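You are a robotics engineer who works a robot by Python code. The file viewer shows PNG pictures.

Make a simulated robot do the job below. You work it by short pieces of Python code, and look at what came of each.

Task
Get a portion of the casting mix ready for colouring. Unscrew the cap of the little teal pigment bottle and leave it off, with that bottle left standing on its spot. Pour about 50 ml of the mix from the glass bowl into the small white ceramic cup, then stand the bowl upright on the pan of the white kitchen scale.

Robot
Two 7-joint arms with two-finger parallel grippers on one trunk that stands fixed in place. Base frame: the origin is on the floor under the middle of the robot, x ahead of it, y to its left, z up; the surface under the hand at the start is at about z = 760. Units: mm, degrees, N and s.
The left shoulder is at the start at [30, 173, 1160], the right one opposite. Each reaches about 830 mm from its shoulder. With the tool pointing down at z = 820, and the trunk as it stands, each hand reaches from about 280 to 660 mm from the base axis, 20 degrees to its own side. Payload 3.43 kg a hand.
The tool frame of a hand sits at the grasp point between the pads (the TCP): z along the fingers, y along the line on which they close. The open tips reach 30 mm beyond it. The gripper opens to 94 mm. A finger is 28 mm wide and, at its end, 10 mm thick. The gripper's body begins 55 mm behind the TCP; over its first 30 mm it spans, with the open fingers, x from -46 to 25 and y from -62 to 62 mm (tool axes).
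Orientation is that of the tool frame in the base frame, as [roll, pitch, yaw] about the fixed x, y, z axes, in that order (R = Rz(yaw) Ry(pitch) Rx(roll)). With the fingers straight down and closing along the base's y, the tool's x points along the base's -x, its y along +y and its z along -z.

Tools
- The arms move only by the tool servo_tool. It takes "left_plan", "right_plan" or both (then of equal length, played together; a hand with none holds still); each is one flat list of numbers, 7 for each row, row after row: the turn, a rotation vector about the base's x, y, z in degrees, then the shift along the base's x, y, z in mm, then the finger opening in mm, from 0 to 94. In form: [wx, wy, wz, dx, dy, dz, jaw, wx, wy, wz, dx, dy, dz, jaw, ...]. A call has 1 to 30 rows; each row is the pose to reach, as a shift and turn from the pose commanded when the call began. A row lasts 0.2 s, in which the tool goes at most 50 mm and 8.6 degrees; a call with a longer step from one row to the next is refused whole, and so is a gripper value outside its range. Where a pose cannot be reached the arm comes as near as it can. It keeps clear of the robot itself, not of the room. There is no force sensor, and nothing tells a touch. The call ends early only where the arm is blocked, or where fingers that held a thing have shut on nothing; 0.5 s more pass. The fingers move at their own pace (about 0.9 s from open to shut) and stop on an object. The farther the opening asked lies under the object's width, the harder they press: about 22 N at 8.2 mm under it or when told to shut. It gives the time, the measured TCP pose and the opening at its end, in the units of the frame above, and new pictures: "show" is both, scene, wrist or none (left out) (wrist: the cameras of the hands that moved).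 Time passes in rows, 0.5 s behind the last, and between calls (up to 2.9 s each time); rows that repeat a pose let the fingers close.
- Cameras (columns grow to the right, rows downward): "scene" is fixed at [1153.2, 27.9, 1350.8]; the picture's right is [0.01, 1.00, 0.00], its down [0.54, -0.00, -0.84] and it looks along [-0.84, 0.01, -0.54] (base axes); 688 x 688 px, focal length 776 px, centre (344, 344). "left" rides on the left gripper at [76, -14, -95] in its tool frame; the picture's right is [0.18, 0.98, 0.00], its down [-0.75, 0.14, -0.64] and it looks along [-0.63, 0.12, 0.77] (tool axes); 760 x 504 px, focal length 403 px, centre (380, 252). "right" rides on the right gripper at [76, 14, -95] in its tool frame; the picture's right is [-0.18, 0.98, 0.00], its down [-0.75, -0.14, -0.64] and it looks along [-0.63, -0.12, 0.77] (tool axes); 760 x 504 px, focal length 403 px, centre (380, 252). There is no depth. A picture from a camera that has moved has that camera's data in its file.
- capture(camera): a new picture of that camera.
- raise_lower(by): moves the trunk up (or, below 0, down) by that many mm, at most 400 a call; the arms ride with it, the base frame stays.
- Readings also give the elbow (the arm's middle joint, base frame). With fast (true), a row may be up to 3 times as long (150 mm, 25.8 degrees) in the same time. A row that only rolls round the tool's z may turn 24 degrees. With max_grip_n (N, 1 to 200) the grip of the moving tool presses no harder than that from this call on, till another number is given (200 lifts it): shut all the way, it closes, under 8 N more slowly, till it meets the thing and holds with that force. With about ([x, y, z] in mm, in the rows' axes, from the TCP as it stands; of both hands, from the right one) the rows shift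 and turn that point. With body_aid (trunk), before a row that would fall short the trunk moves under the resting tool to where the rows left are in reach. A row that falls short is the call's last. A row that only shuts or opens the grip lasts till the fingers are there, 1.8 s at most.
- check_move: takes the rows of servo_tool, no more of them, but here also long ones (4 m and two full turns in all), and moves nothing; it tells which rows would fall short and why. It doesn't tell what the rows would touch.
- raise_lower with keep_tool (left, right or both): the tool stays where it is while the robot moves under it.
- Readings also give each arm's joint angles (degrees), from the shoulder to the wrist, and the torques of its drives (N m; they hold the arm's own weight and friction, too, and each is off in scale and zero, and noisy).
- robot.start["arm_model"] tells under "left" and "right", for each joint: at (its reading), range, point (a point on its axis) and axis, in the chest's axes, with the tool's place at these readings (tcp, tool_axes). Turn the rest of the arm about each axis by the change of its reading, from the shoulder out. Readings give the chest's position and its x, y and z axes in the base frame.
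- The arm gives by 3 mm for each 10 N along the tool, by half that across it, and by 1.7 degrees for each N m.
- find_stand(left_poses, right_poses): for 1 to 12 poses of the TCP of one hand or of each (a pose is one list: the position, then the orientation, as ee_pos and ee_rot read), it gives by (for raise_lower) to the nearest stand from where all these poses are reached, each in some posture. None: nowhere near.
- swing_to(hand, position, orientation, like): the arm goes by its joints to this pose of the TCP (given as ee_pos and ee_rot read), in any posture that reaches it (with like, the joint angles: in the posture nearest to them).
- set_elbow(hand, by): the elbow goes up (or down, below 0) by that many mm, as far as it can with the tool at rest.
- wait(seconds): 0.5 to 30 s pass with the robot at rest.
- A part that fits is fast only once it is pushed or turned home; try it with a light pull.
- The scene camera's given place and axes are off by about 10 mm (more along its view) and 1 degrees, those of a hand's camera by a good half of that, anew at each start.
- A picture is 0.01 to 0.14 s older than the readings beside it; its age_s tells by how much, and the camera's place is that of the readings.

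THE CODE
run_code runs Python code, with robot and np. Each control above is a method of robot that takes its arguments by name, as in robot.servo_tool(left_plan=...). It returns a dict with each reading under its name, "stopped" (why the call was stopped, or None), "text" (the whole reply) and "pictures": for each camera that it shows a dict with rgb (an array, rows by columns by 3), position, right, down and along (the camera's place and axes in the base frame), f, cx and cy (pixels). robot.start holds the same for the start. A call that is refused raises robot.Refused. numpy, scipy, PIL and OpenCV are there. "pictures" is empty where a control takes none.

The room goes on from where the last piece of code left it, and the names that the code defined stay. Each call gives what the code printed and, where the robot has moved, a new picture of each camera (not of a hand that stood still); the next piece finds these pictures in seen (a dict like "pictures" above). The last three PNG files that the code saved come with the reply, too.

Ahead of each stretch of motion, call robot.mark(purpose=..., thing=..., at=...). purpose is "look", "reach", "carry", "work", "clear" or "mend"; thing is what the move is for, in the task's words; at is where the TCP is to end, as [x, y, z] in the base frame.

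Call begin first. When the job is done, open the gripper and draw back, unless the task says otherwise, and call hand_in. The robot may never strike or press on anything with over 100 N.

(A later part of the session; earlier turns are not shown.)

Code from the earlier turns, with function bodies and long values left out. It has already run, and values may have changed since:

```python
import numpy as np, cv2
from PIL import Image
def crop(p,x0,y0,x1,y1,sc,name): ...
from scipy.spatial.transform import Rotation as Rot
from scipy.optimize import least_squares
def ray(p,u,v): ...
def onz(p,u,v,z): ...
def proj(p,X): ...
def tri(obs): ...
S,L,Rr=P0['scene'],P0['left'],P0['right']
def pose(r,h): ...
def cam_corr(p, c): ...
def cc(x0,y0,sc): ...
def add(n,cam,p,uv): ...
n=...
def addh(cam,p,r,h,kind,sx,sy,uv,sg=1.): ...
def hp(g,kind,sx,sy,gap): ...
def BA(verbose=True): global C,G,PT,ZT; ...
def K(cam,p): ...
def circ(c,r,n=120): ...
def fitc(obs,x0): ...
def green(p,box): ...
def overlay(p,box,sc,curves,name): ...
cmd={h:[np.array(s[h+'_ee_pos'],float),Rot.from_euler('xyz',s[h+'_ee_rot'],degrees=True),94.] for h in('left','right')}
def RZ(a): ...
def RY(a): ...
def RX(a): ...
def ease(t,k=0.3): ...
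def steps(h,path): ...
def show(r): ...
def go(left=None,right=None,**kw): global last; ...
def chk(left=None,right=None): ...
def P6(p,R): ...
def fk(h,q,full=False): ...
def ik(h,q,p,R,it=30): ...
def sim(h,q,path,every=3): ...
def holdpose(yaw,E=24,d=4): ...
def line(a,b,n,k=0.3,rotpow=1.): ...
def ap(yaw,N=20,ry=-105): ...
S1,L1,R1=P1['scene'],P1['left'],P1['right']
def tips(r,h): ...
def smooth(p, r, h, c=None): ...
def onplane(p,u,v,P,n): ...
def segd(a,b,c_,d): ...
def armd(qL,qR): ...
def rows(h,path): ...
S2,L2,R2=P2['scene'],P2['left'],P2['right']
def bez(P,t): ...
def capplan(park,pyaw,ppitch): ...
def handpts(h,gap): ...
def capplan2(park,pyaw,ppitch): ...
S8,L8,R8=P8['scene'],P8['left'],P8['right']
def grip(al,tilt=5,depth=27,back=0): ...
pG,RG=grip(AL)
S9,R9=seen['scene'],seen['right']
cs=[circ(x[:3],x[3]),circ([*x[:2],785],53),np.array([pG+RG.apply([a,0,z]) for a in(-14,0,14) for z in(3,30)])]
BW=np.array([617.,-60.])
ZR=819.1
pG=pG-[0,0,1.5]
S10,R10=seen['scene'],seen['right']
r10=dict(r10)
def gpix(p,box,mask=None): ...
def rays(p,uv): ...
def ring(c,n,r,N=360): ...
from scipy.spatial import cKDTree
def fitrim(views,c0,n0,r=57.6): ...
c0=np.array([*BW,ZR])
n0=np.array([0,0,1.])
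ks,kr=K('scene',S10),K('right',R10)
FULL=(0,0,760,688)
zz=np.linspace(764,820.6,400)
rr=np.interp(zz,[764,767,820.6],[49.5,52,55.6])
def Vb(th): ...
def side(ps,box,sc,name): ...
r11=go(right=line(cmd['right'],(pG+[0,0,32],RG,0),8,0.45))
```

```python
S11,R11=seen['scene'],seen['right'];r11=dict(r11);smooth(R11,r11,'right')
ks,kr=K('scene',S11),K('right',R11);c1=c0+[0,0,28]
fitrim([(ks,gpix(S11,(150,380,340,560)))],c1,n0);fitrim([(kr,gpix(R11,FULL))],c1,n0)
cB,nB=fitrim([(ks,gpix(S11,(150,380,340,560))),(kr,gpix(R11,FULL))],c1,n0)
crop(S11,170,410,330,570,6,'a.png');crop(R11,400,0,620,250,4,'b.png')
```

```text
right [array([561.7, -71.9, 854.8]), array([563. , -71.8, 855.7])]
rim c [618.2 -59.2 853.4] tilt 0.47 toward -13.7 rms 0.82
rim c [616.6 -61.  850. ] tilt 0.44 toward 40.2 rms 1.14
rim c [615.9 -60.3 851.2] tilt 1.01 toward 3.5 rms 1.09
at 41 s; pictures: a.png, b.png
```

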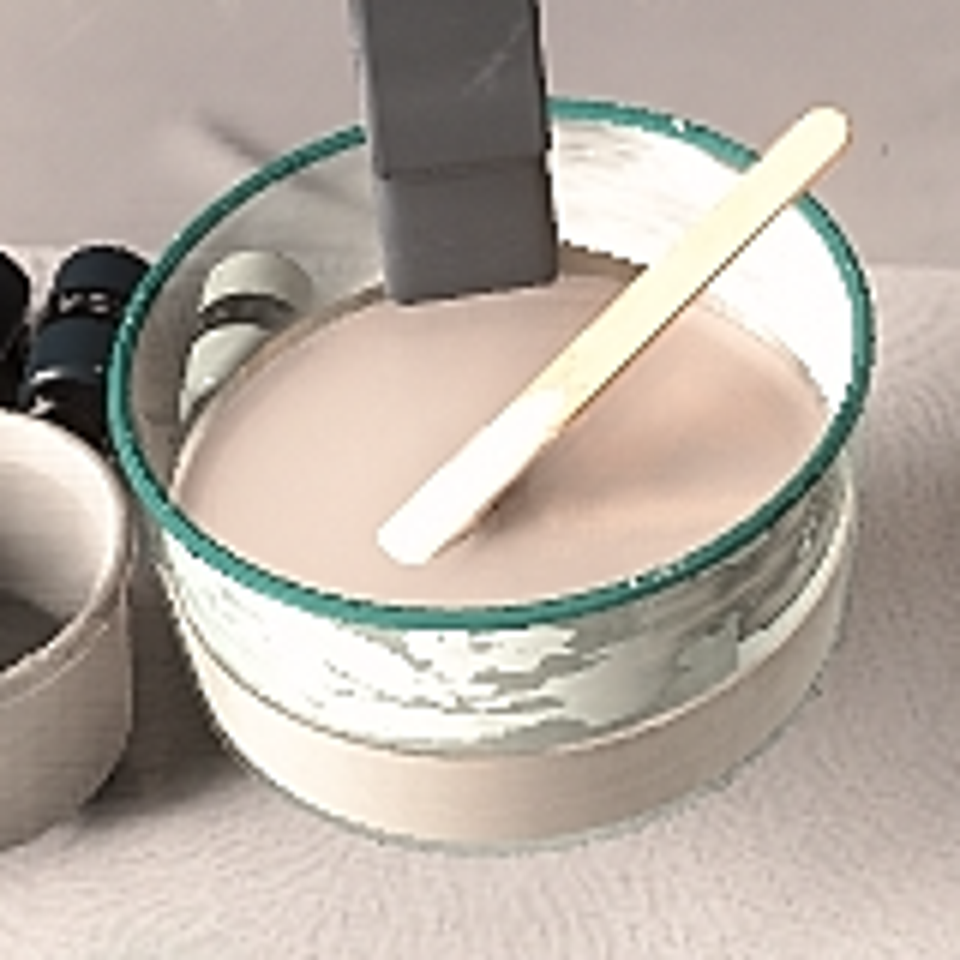

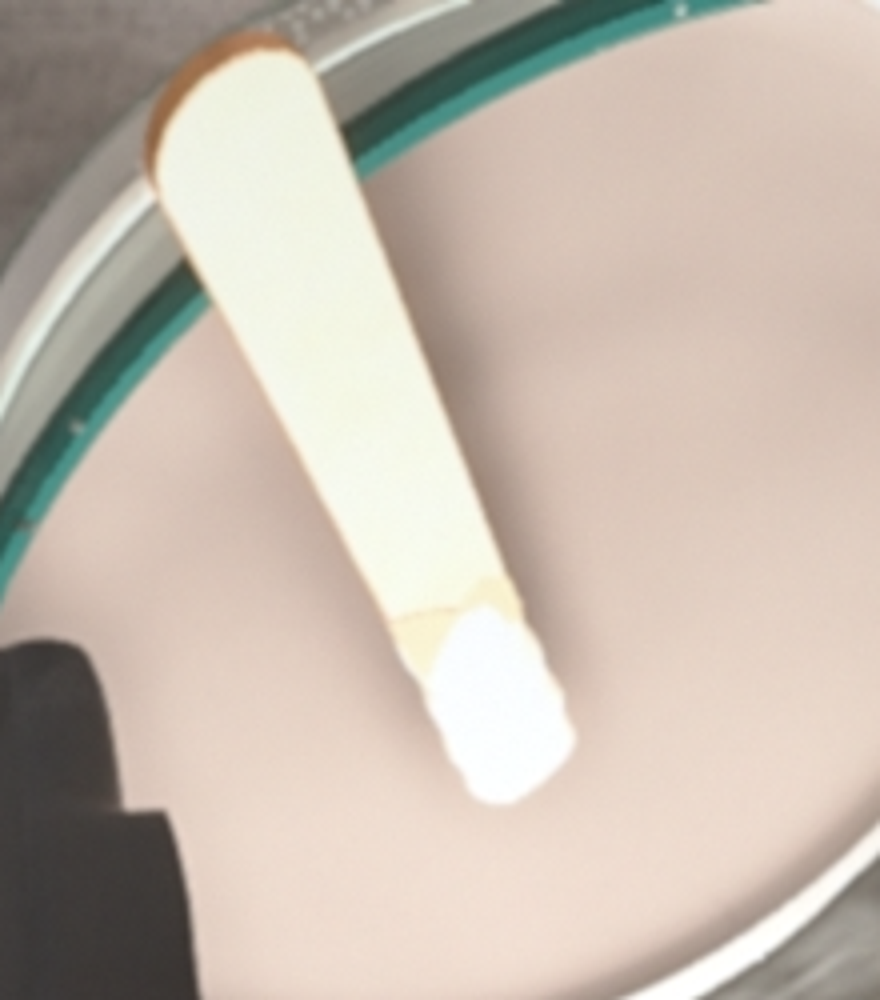

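```python
a=cc(170,410,6);b=cc(400,0,4)
su,_=tri([(ks,*a(840,112)),(kr,*b(210,78))]);sl,_2=tri([(ks,*a(397,553)),(kr,*b(522,778))]);print(su,_,sl,_2)
d=sl-su;azS=np.degrees(np.arctan2(d[1],d[0]));print(azS,np.degrees(np.arcsin(-d[2]/np.linalg.norm(d))),'off centre',np.cross(d[:2]/np.linalg.norm(d[:2]),su[:2]-BW))
Sc,Lc,Rc=K('scene',S),K('left',L),K('right',Rr)
a=cc(100,420,4.5);b=cc(400,0,4.5);c=cc(0,70,5.5);e=cc(360,0,3.2);k9=K('right',R9)
ob=[(Sc,*a(*q)) for q in [(91,400),(130,322),(200,280),(290,265),(370,288),(408,340),(375,425),(300,473),(210,487),(130,462)]]+[(Rc,*b(*q)) for q in [(117,610),(150,520),(260,469),(350,495),(398,580),(360,680),(240,737),(150,700)]]+[(Lc,*c(*q)) for q in [(40,527),(140,548),(230,602),(290,660),(230,812),(100,776)]]+[(k9,*e(*q)) for q in [(200,805),(160,850),(147,910),(175,968),(235,1003),(497,850)]]
print(fitc(ob,[610,-160,808,33]))
CP=np.array([610.3,-157.3])
pT0,RT0=cmd['right'][0].copy(),cmd['right'][1]
cB0=np.array([617.0,-60.2,850.7]);LEV=Rot.from_rotvec(np.radians(-0.5)*np.array([0,1,0]))
def hv(az): return np.array([np.cos(np.radians(az)),np.sin(np.radians(az)),0])
def bowlrot(th,az): return Rot.from_rotvec(np.radians(th)*hv(az+90))*RZ(az-AZ0)
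def tool_from_lip(lip,th,az):
    Q=bowlrot(th,az);c=np.array(lip)-Q.apply(58*hv(AZ0)+[0,0,1.3])
    return (c+(Q*LEV).apply(pT0-cB0),Q*LEV*RT0,0)
def clear(lip,th,az):
    Q=bowlrot(th,az);c=np.array(lip)-Q.apply(58*hv(AZ0)+[0,0,1.3])
    X=np.concatenate([circ([0,0,z],np.interp(z,[-59,-56,-3,0,1.5],[52,55,58.5,59.5,58.5]),180) for z in np.linspace(-59,1.5,40)])
    X=c+Q.apply(X);return round(cKDTree(circ([*CP,802.3],33.1,200)).query(X)[0].min()-1.6,1),round(X[:,2].min(),1)
AZ0=-55.;AZ=-64.
lip0=cB0+58*hv(AZ0)+[0,0,1.3];lip1=np.r_[CP-9*hv(AZ)[:2],855]
path=[];N=24
for i in range(1,N+1):
    t=ease(i/N,0.35);th=28*ease((i-3)/(N-3),0.35);az=AZ0+(AZ-AZ0)*t
    lip=bez([lip0,lip0+[-5,-5,28],lip1+[8,10,16],lip1],t);path.append(tool_from_lip(lip,th,az))
    if i%2==0: print(lip,round(th,1),clear(lip,th,az))
for th,z in((33,849),(37,845),(41,842)): print(th,clear(np.r_[lip1[:2],z],th,AZ))
end=tool_from_lip(np.r_[lip1[:2],842],46,AZ)
chk(right=path+[end]);sim('right',r11['right_joint angles'],path+[end],12);print(path[-1][0])
```

```text
[571.5  -6.9 861.7] [0.6, 0.6] [623.8 -77.1 815.4] [0.8, 0.8]
-53.306804802571556 27.93137640403478 off centre -4.756023979093282
(array([ 610.8, -157.3,  801.9,   33.1]), np.float64(0.7295144624784371))
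[ 650.  -108.   853.3] 0.0 (np.float64(7.1), np.float64(793.0))
[ 649.1 -108.9  856.7] 0.1 (np.float64(6.7), np.float64(796.4))
[ 646.9 -110.9  861.5] 1.3 (np.float64(6.4), np.float64(801.4))
[ 642.7 -114.7  866.3] 3.5 (np.float64(8.2), np.float64(806.5))
[ 636.5 -120.3  869.4] 6.8 (np.float64(10.0), np.float64(810.3))
[ 629.4 -126.6  870. ] 10.9 (np.float64(10.6), np.float64(811.9))
[ 622.3 -133.2  868.4] 15.0 (np.float64(10.0), np.float64(811.7))
[ 615.6 -139.5  865. ] 19.1 (np.float64(8.3), np.float64(810.0))
[ 610.8 -144.3  861.1] 23.0 (np.float64(6.6), np.float64(807.9))
[ 608.1 -147.2  857.8] 25.8 (np.float64(5.4), np.float64(806.2))
[ 606.7 -148.7  855.7] 27.4 (np.float64(5.0), np.float64(805.0))
[ 606.4 -149.2  855. ] 28.0 (np.float64(4.9), np.float64(804.6))
33 (np.float64(6.3), np.float64(801.7))
37 (np.float64(7.3), np.float64(800.5))
41 (np.float64(8.5), np.float64(800.4))
right (np.float64(17.1), np.float64(18.0))
every row is in reach
12 [  5.1  62.1  12.4  79.5 -31.3  43.7 107.6] 0.0 0.0 elbow [ 330.7 -231.1 1266.9] wrist [ 545.  -120.5 1088.8]
24 [ 19.2  62.9  22.9  77.4 -20.4  50.9  96.5] 0.0 0.0 elbow [ 319.8 -293.5 1241.3] wrist [ 551.8 -196.2 1078.3]
25 [ 27.   72.   31.1  61.6 -11.7  68.6  86.1] 0.0 0.0 elbow [ 320.  -315.7 1182.9] wrist [ 581.6 -257.4 1048.7]
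[ 528.9 -108.6  894.4]
at 41 s; pictures: scene
```

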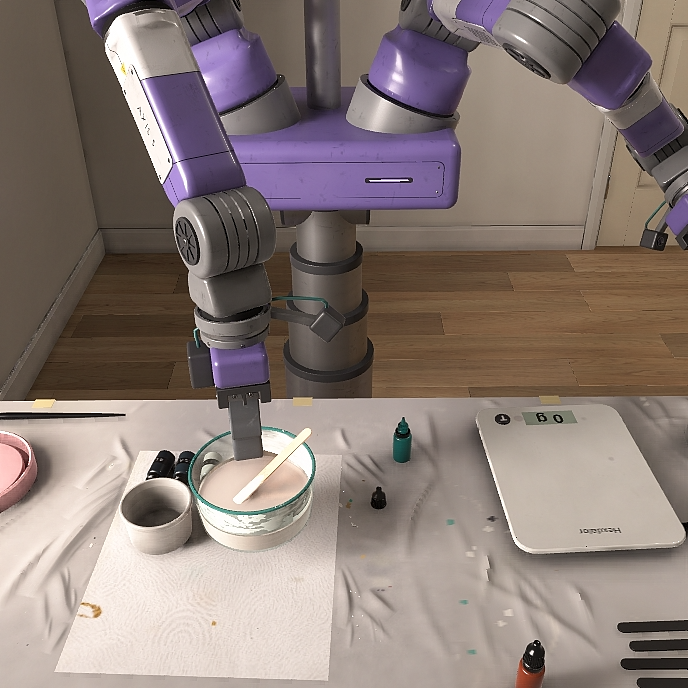

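```python
lip1[2]=856.5;path=[]
for i in range(1,N+1):
    t=ease(i/N,0.35);th=28*ease((i-3)/(N-3),0.35);az=AZ0+(AZ-AZ0)*t
    path.append(tool_from_lip(bez([lip0,lip0+[-3,-2,30],lip1+[8,10,16],lip1],t),th,az))
robot.mark(purpose='carry',thing='glass bowl, to the white ceramic cup',at=[float(x) for x in path[-1][0]])
r12=go(right=path)
```

```text
t 46.3 stopped None chest [-0.7, 0.6, 1161.0]
left [363.6, 500.5, 924.4] [-179.7, 62.0, -157.8] 40.2 q [2.9, 78.9, -74.8, 127.5, -20.7, -91.9, 49.8] tq [-2.83, -12.56, -4.73, 0.25, 0.68, -1.05, 0.13] cmd [365. 500. 925.]
right [528.6, -109.3, 898.0] [-173.6, -25.4, 90.1] 6.2 q [19.3, 62.8, 23.3, 77.5, -20.9, 51.0, 97.4] tq [-9.89, -13.4, 9.08, -5.46, 0.44, -0.1, -0.14] cmd [ 528.9 -108.6  895.9]
at 46 s; pictures: scene, right
```

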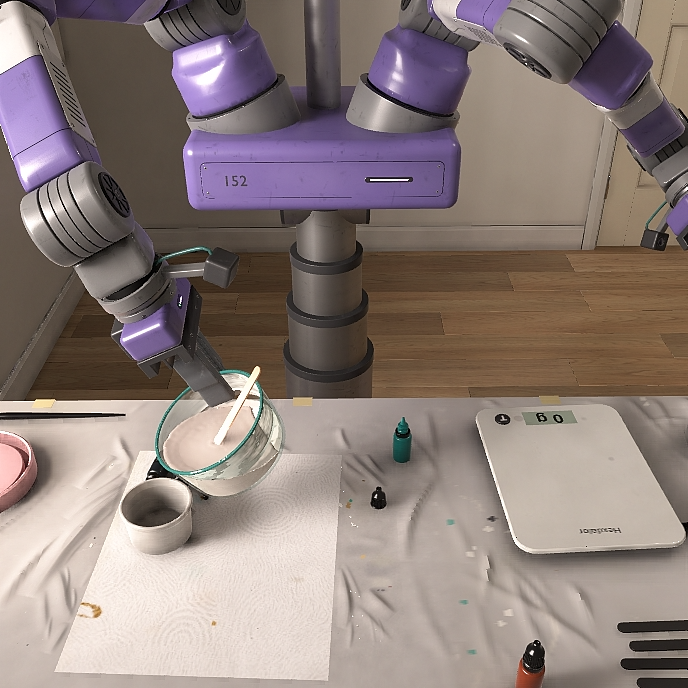

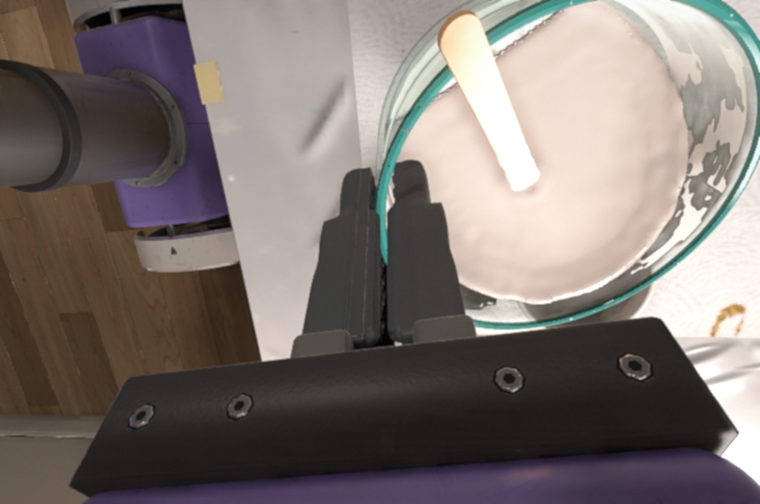

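```python
def state(r,Sx,Rx,lip,th,name=True):
    ks,kr=K('scene',Sx),K('right',Rx);Q=bowlrot(th,AZ);c=np.array(lip)-Q.apply(58*hv(AZ0)+[0,0,1.3]);n=Q.apply([0,0,1])
    fitrim([(ks,gpix(Sx,(100,300,340,560)))],c,n);fitrim([(kr,gpix(Rx,FULL))],c,n)
    c,n=fitrim([(ks,gpix(Sx,(100,300,340,560))),(kr,gpix(Rx,FULL))],c,n)
    X=ring(c,n,57.6);print('lip',X[X[:,2].argmin()],'planned',lip)
    crop(Sx,105,360,285,570,5,'a.png');crop(Rx,370,0,760,340,3,'b.png')
S12,R12=seen['scene'],seen['right'];state(r12,S12,R12,lip1,28)
```

```text
rim c [ 585.8 -101.7  884.4] tilt 28.06 toward -63.7 rms 0.83
rim c [ 584.  -101.7  882.3] tilt 27.36 toward -62.8 rms 1.21
rim c [ 583.8 -102.   882.9] tilt 27.86 toward -63.3 rms 1.02
lip [ 607.  -147.3  855.9] planned [ 606.4 -149.2  856.5]
at 46 s; pictures: a.png, b.png
```

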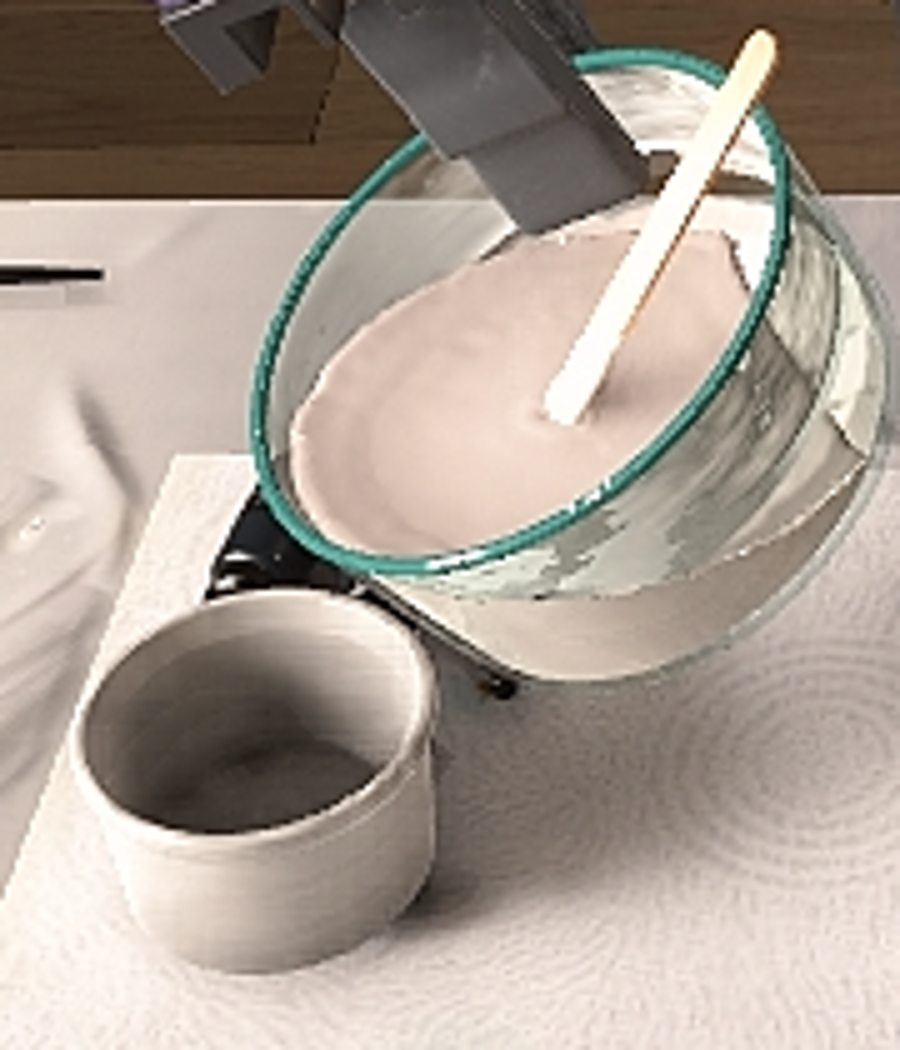

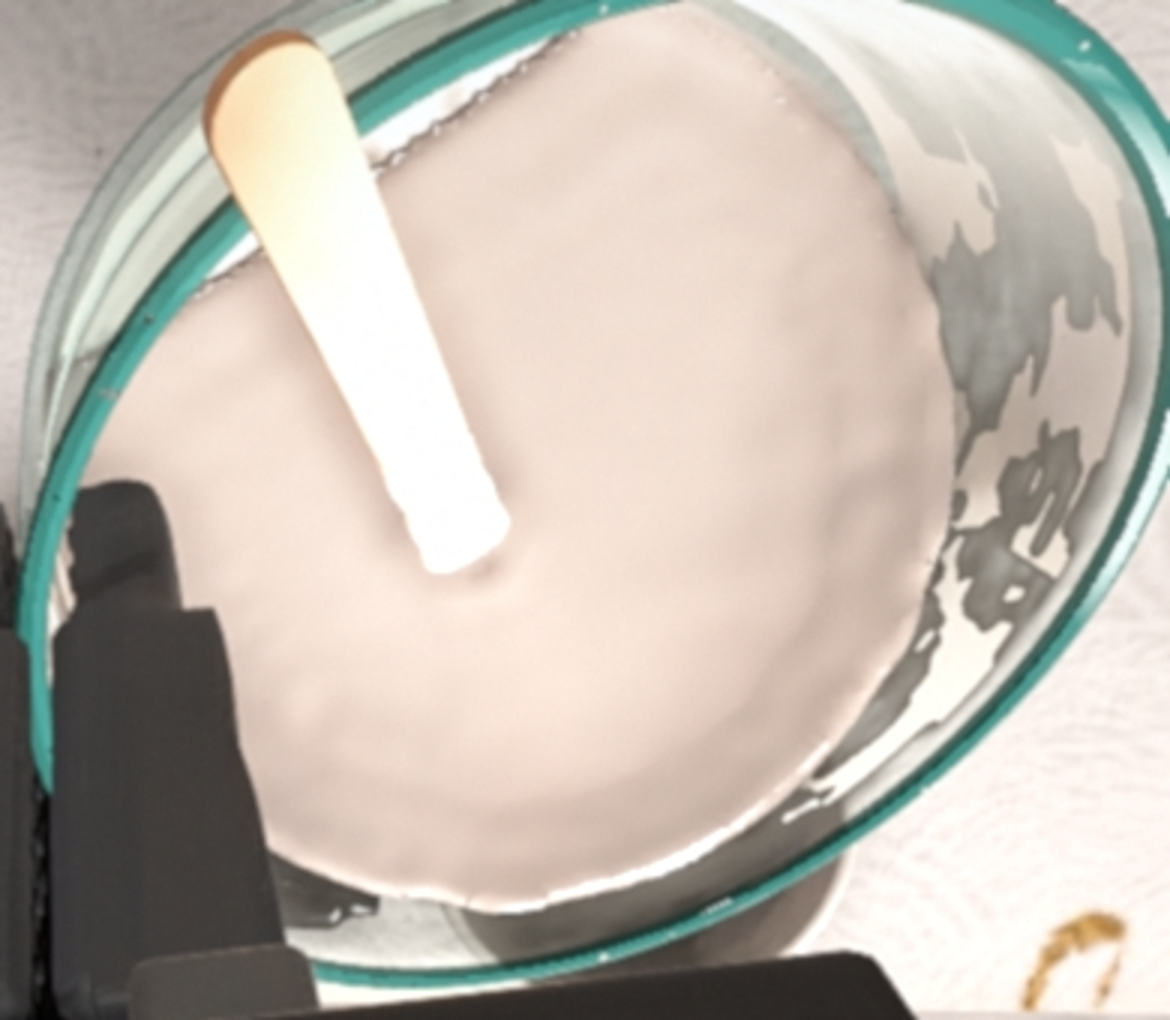

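```python
def enh(p,box,sc,name,curves=(),g=0.5,lo=0,hi=255):
    q=dict(p);im=np.clip((np.asarray(p['rgb']).astype(float)-lo)/(hi-lo),0,1)**g*255;q['rgb']=im;overlay(q,box,sc,curves,name)
Sm=dict(Sc);Sm['rgb']=np.mean([np.asarray(x['rgb'],float) for x in(S,S1,S2,S8)],0)
enh(Sm,(112,470,202,560),11,'a.png',g=0.7,lo=30,hi=255)
enh(Rc,(415,85,500,170),11,'b.png',g=0.6,lo=25,hi=230)
enh(Lc,(0,145,85,225),11,'c.png',g=0.7,lo=40,hi=200)
```

```text
at 46 s; pictures: a.png, b.png, c.png
```

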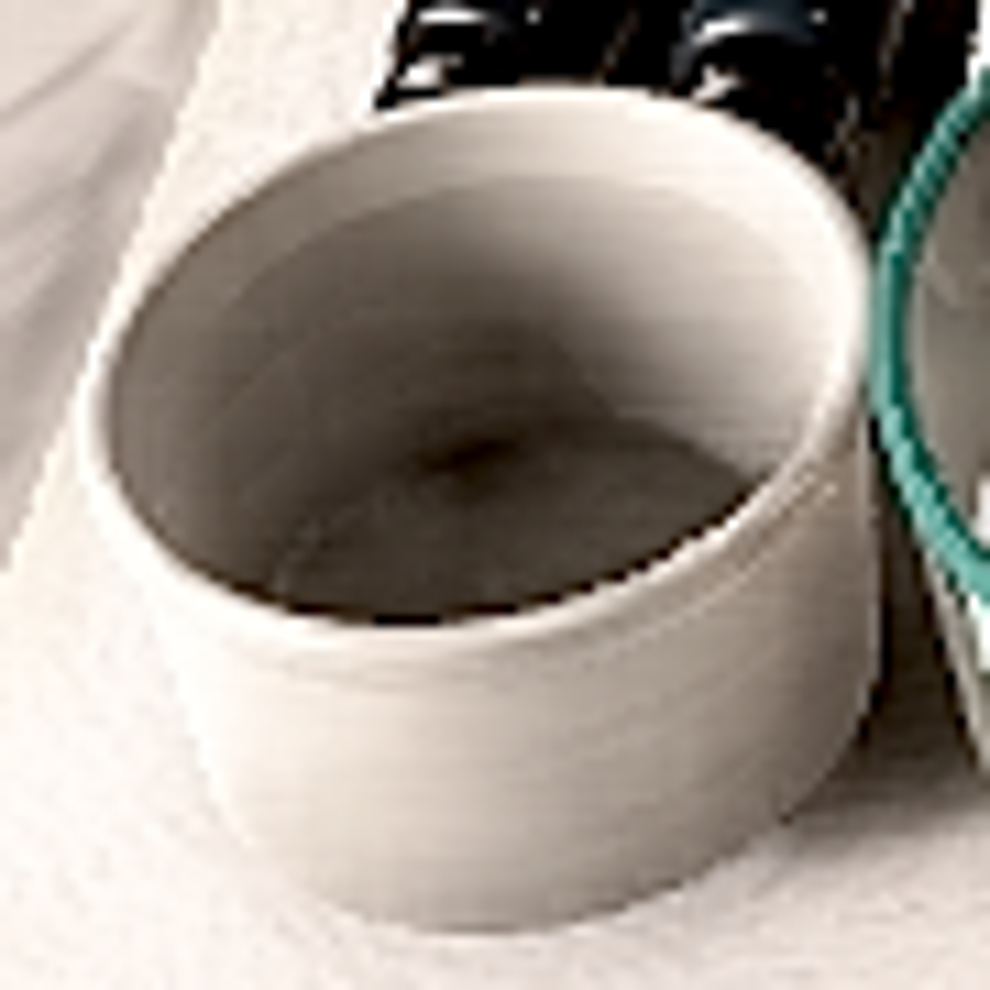

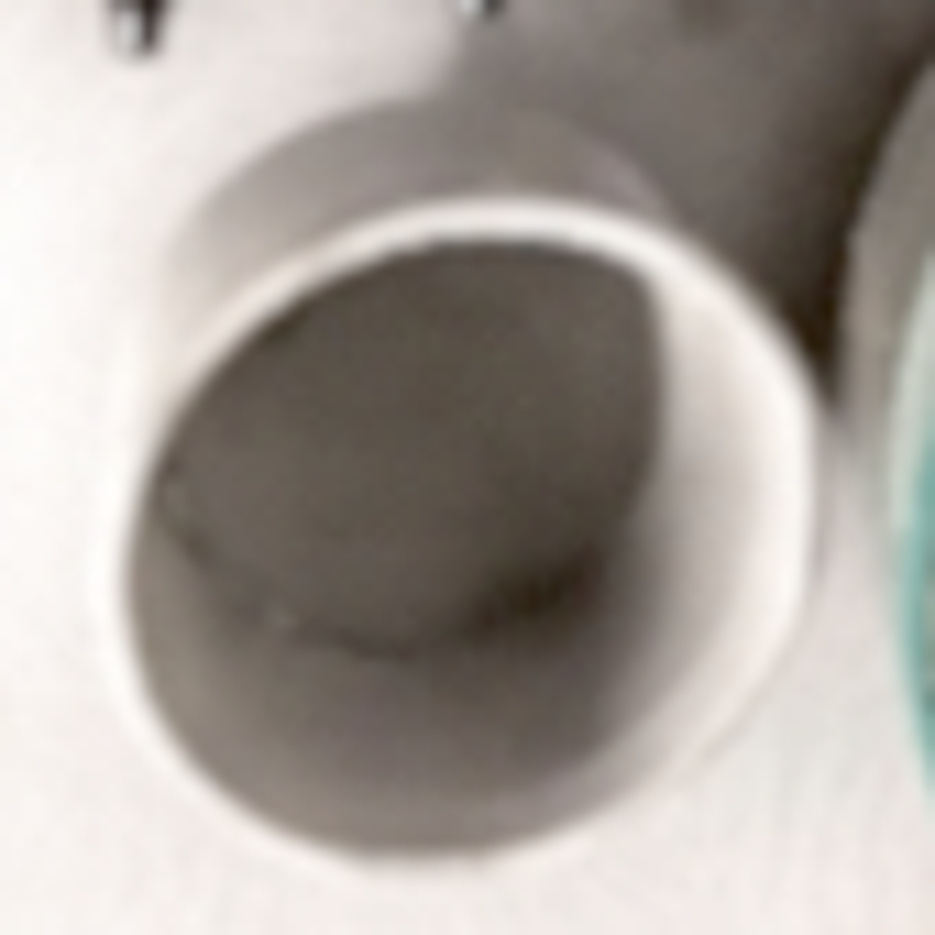

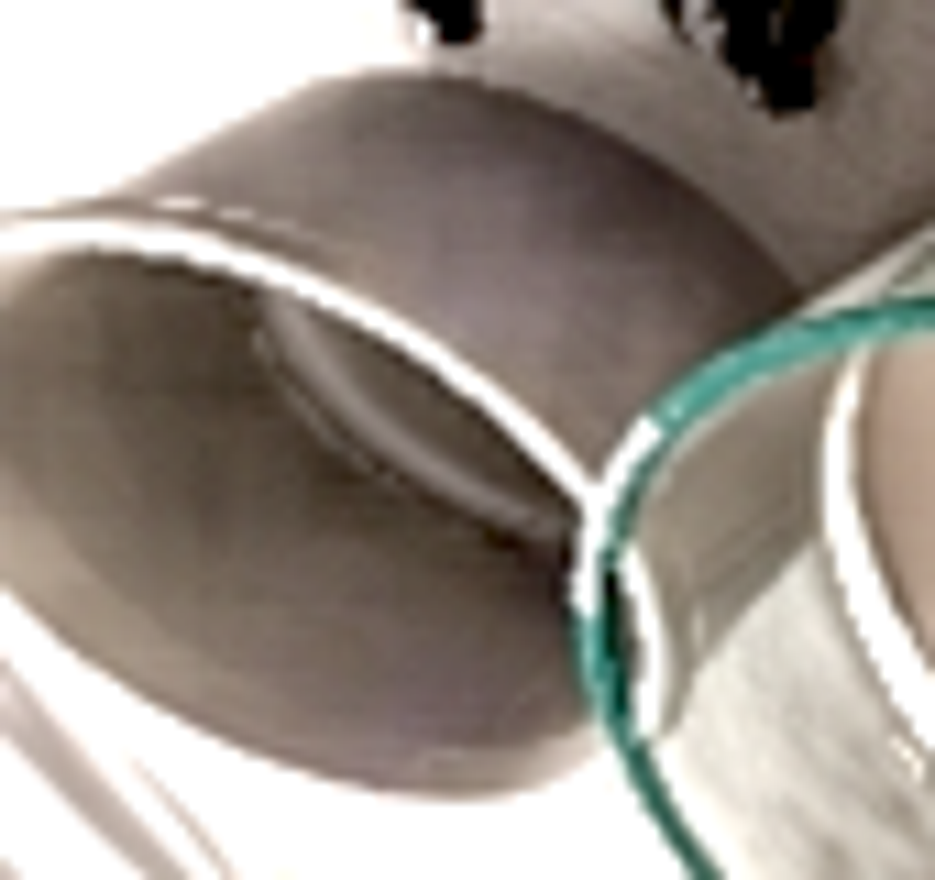

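```python
a=cc(112,470,11);b=cc(415,85,11);c=cc(0,145,11)
CP=np.array([610.8,-157.3])
def fitzr(obs,x0,cen=None):
    cen=CP if cen is None else cen
    o=least_squares(lambda x:[np.linalg.norm(onz(p,u,v,x[0])[:2]-cen)-x[1] for p,u,v in obs],x0);return o.x,round(o.fun.std(),2)
fl=[(Sc,*a(*q)) for q in [(272,580),(305,528),(370,485),(460,450),(570,425),(660,428),(720,450),(765,478)]]+[(Rc,*b(*q)) for q in [(655,290),(668,380),(645,490),(580,575),(500,625),(390,655),(280,622),(190,552)]]+[(Lc,*c(*q)) for q in [(255,310),(270,375),(350,460),(430,512),(530,552)]]
print('floor',fitzr(fl,[765,28]))
st=[(Sc,*a(*q)) for q in [(245,280),(330,228),(430,192),(550,178),(660,188),(750,225)]]+[(Lc,*c(*q)) for q in [(50,540),(150,630),(290,712),(440,750),(520,742)]]+[(Rc,*b(*q)) for q in [(520,785),(620,725),(420,800)]]
print('step',fitzr(st,[795,30]))
ou=[(Sc,*a(*q)) for q in [(235,835),(330,905),(480,935),(620,912),(750,850),(835,770)]]+[(Rc,*b(*q)) for q in [(165,260),(260,150),(400,100),(580,125)]]+[(Lc,*c(*q)) for q in [(400,70),(520,90),(660,165),(770,265)]]
print('outer base',fitzr(ou,[762,30]))
cz=np.linspace(764,802,400);cr=np.interp(cz,[764,766,794,802],[26.5,28,29.7,31.7]);cv=np.cumsum(np.pi*cr**2)*(cz[1]-cz[0])/1000
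def lev(V): return np.interp(V,cv,cz)
print([(V,round(lev(V),1)) for V in(10,20,30,40,45,50,55,60,70)])
def cupcurves(Vs=(30,40,50,60)): return [circ([*CP,lev(V)],np.interp(lev(V),cz,cr),90) for V in Vs]
overlay(K('scene',S12),(112,470,202,560),11,cupcurves()+[circ([*CP,801.9],33.1,90),circ([*CP,780],31.7,90)],'a.png')
```

```text
floor (array([767. ,  26.5]), np.float64(0.67))
step (array([797.3,  28.8]), np.float64(0.66))
outer base (array([761.1,  29.5]), np.float64(0.67))
[(10, np.float64(768.1)), (20, np.float64(772.1)), (30, np.float64(776.0)), (40, np.float64(779.8)), (45, np.float64(781.7)), (50, np.float64(783.6)), (55, np.float64(785.5)), (60, np.float64(787.4)), (70, np.float64(791.0))]
at 46 s; pictures: a.png
```

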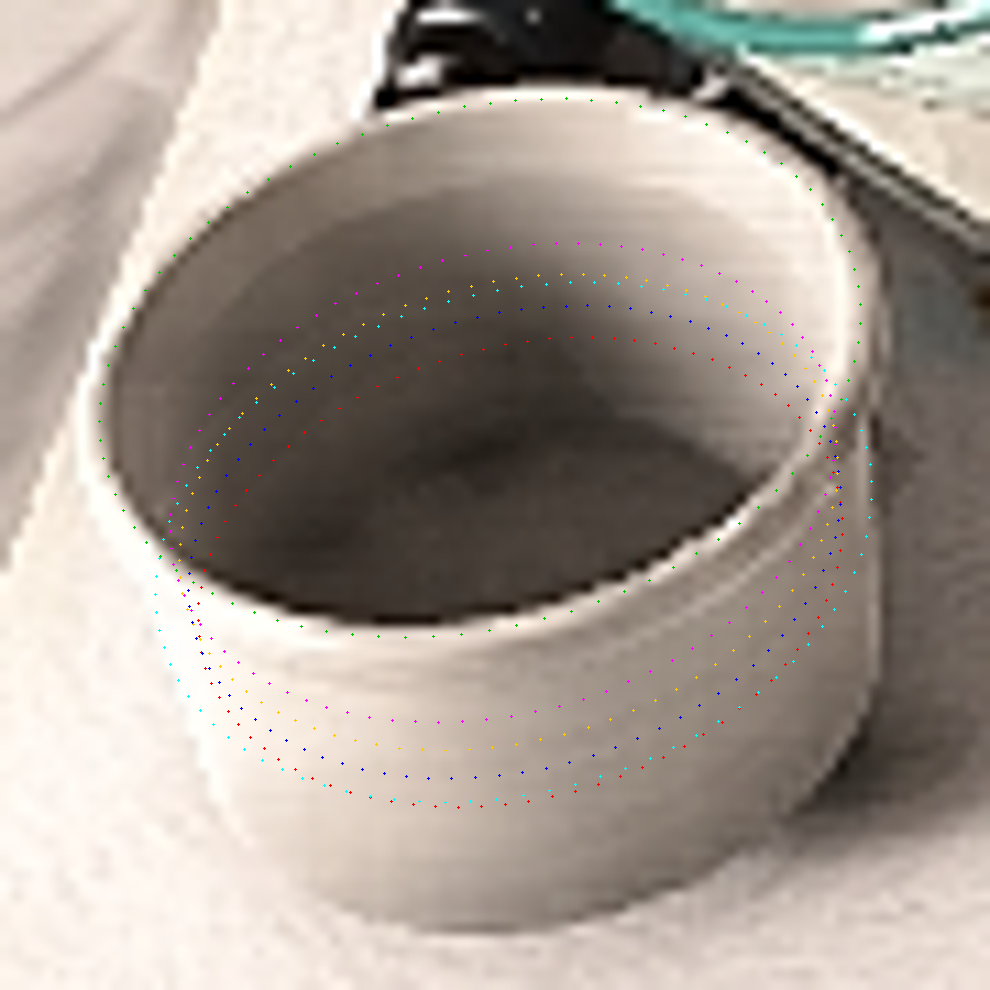

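```python
cz=np.linspace(765,802,400);cr=np.interp(cz,[765,768,796,802],[26,28.2,29.6,31.7]);cv=np.cumsum(np.pi*cr**2)*(cz[1]-cz[0])/1000
ra=robot.capture(camera='right');rb=robot.capture(camera='scene');print(ra['time_s'],rb['time_s'])
R13,S13=ra['pictures']['right'],rb['pictures']['scene']
def shore(c,n,z):
    # where a level plane meets the bowl's inner wall and floor
    X=ring(np.zeros(3),n,1.,180);out=[]
    for e in X:
        for h in np.linspace(1.5,-55,230):
            p=c+n*h+e*np.interp(h,[-55,-52,1.5],[49.5,52,55.6])
            if p[2]<z: out.append(p);break
    return np.array(out)
n=Rot.from_rotvec(np.radians(27.8)*hv(-63.4+90)).apply([0,0,1]);c_=np.array([584,-102,882.7])
cs=[shore(c_,n,z) for z in(852,848,844)]
overlay(K('right',R13),(370,0,760,340),3,cs,'b.png');overlay(K('scene',S13),(140,360,300,510),6,cs,'a.png')
```

```text
Traceback (most recent call last):
  File "code43", line 3, in <module>
    ra=robot.capture(camera='right');rb=robot.capture(camera='scene');print(ra['time_s'],rb['time_s'])
                                                                            ~~^^^^^^^^^^
KeyError: 'time_s'
at 48 s; pictures: none, as the robot has not moved
```

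```python
R13,S13=ra['pictures']['right'],rb['pictures']['scene']
def shore(c,n,z):
    X=ring(np.zeros(3),n,1.,180);out=[]
    for e in X:
        for h in np.linspace(1.5,-55,230):
            p=c+n*h+e*np.interp(h,[-55,-52,1.5],[49.5,52,55.6])
            if p[2]<z: out.append(p);break
    return np.array(out)
n=Rot.from_rotvec(np.radians(27.8)*hv(-63.4+90)).apply([0,0,1]);c_=np.array([584,-102,882.7])
cs=[shore(c_,n,z) for z in(852,848,844)]
overlay(K('right',R13),(370,0,760,340),3,cs,'b.png');overlay(K('scene',S13),(140,360,300,510),6,cs,'a.png')
```

```text
at 48 s; pictures: b.png, a.png
```

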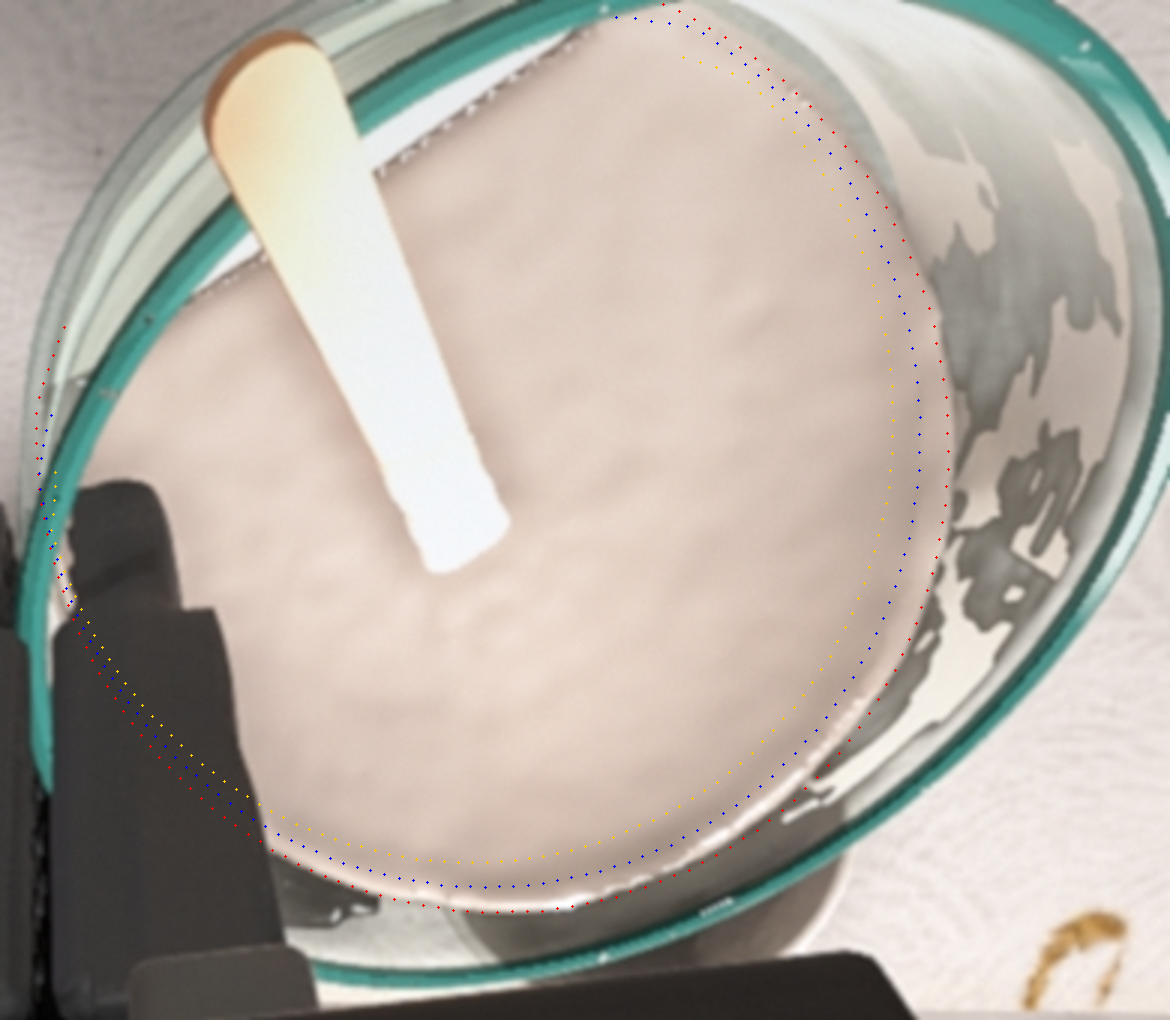

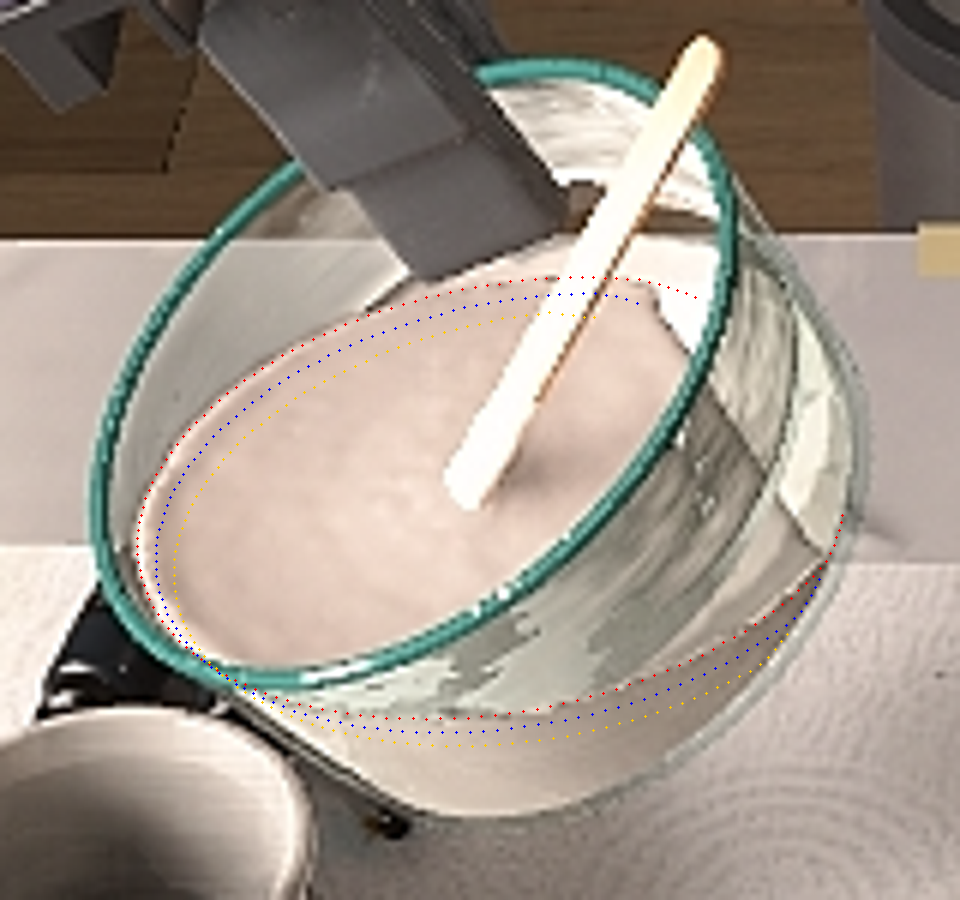

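```python
lipS=np.array([606.4,-149.2,856.5]);lip2=np.r_[CP-4*hv(AZ)[:2],847.]
print([clear(lipS+(lip2-lipS)*t,28+11*t,AZ) for t in(0,.25,.5,.75,1)])
path=[tool_from_lip(lipS+(lip2-lipS)*ease(i/10,0.35),28+11*ease(i/10,0.35),AZ) for i in range(1,11)]
robot.mark(purpose='work',thing='pour the mix from the glass bowl into the white ceramic cup',at=[float(x) for x in path[-1][0]])
r14=go(right=path,show='both')
S14,R14=r14['pictures']['scene'],r14['pictures']['right']
state(r14,S14,R14,lip2,39);overlay(K('scene',S14),(112,460,212,570),9,cupcurves((20,30,40,50)),'c.png')
```

```text
[(np.float64(6.0), np.float64(806.1)), (np.float64(6.3), np.float64(805.4)), (np.float64(6.5), np.float64(804.8)), (np.float64(6.6), np.float64(804.3)), (np.float64(6.6), np.float64(803.9))]
t 50.4 stopped None chest [-0.7, 0.6, 1161.0]
left [363.6, 500.5, 924.3] [-179.7, 62.0, -157.8] 40.2 q [2.9, 78.9, -74.8, 127.5, -20.7, -91.9, 49.8] tq [-2.92, -12.25, -5.06, 0.43, 0.68, -1.07, 0.09] cmd [365. 500. 925.]
right [534.6, -122.3, 898.7] [-168.0, -35.2, 87.4] 6.2 q [24.8, 68.1, 28.4, 67.9, -14.9, 61.5, 89.3] tq [-10.17, -13.68, 9.34, -5.14, 0.7, 0.23, -0.23] cmd [ 535.5 -121.   899.1]
rim c [ 590.9 -111.2  884.7] tilt 38.74 toward -64.2 rms 0.82
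rim c [ 587.8 -111.4  882.9] tilt 39.02 toward -62.7 rms 1.32
rim c [ 587.8 -111.5  882.6] tilt 38.78 toward -63.6 rms 1.12
lip [ 607.4 -152.   846.5] planned [ 609.  -153.7  847. ]
at 50 s; pictures: scene, right, a.png, b.png, c.png
```

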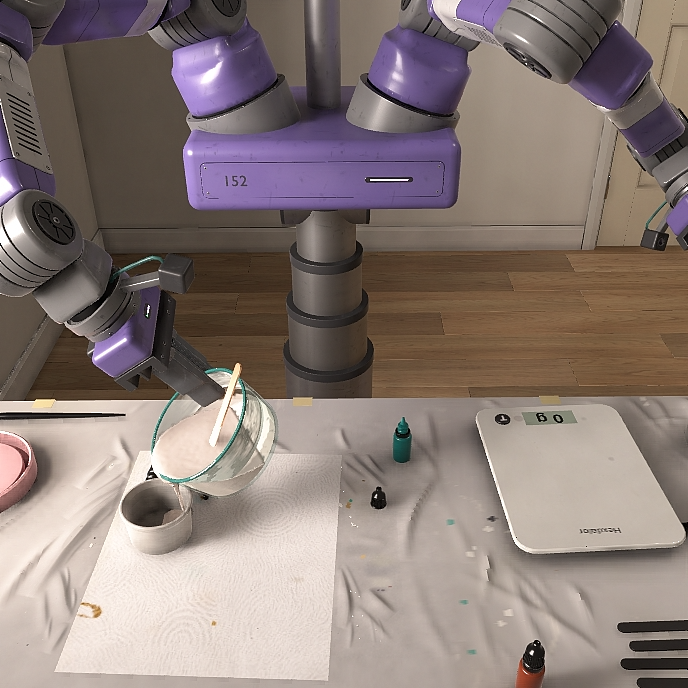

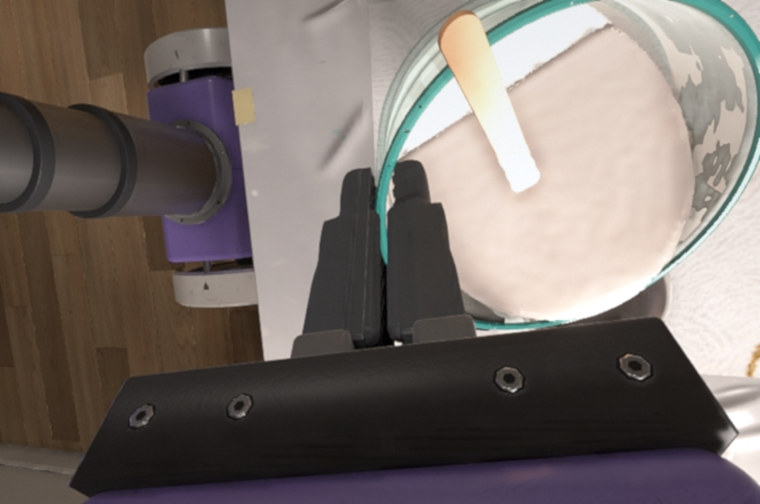

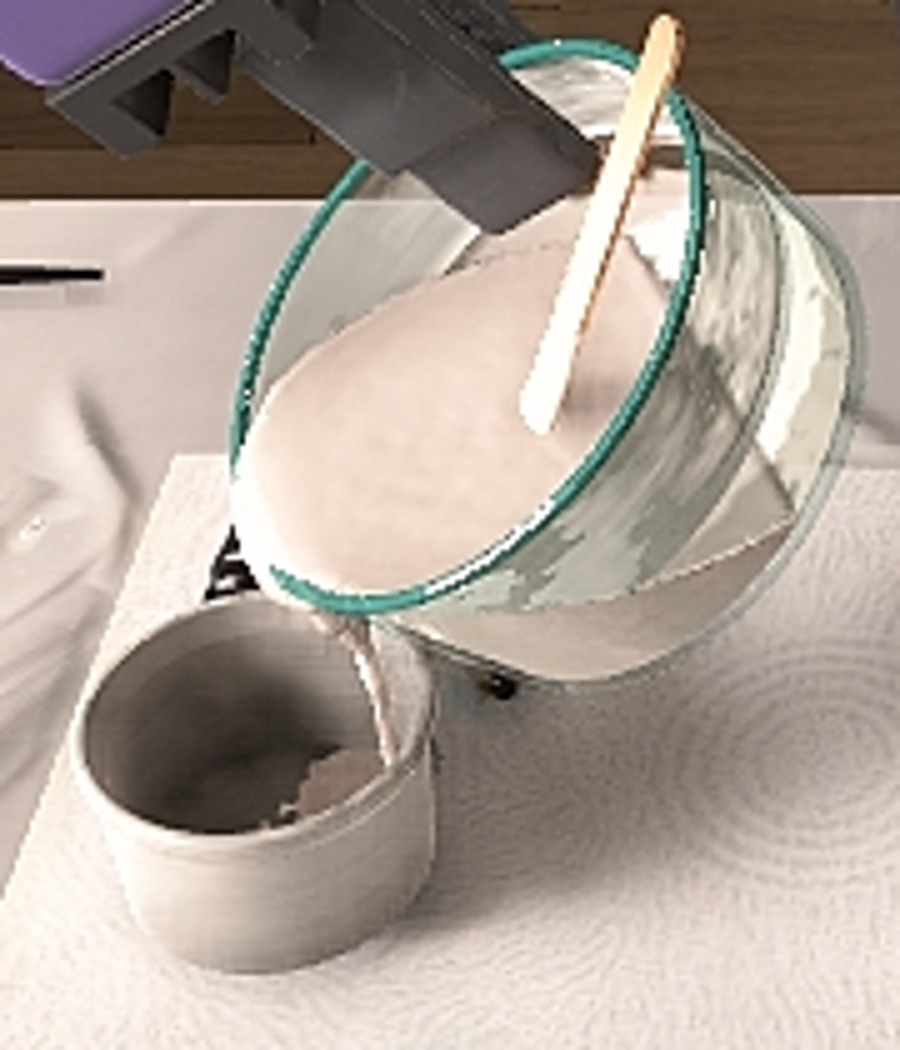

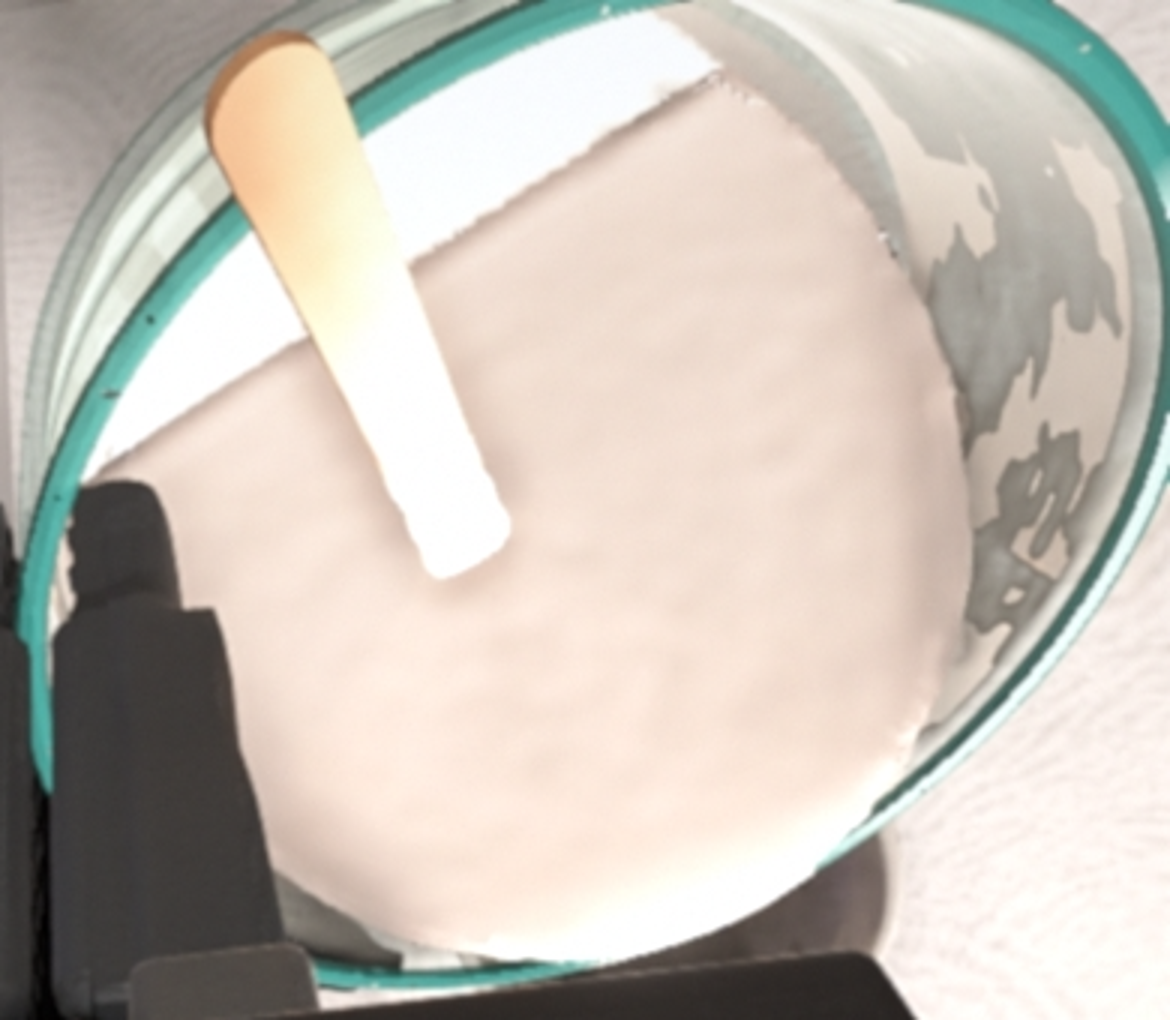

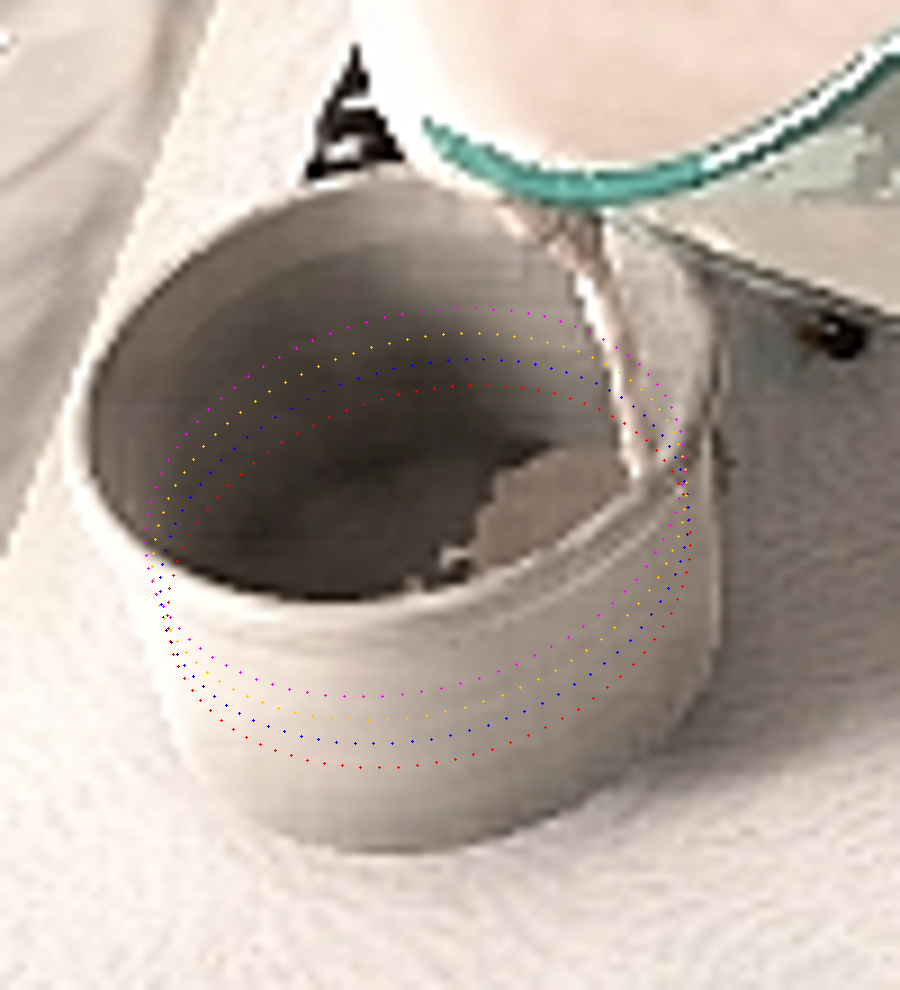

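```python
lip3=np.r_[CP+11*hv(AZ)[:2],852.5]
path=[]
for i in range(1,6):
    t=ease(i/5,0.45);l_=lip2+(lip3-lip2)*t;l_[2]=lip2[2]+(lip3[2]-lip2[2])*ease(i/4,0.4);path.append(tool_from_lip(l_,39+1*t,AZ))
r15=go(right=path,show='both')
S15,R15=r15['pictures']['scene'],r15['pictures']['right']
crop(S15,105,360,285,570,5,'a.png');overlay(K('scene',S15),(112,460,212,570),9,cupcurves((20,30,40,50)),'c.png')
```

```text
t 54.7 stopped None chest [-0.7, 0.5, 1161.0]
left [363.6, 500.4, 924.4] [-179.7, 61.9, -157.8] 40.2 q [2.9, 78.9, -74.8, 127.5, -20.7, -91.9, 49.8] tq [-2.94, -12.61, -5.37, 0.27, 0.75, -1.06, 0.13] cmd [365. 500. 925.]
right [542.6, -136.7, 907.2] [-167.1, -36.1, 86.8] 6.2 q [25.4, 68.9, 28.7, 63.4, -14.0, 66.0, 87.7] tq [-10.76, -14.08, 8.77, -4.62, 0.7, 0.23, -0.19] cmd [ 542.5 -135.3  905.7]
at 55 s; pictures: scene, right, a.png, c.png
```

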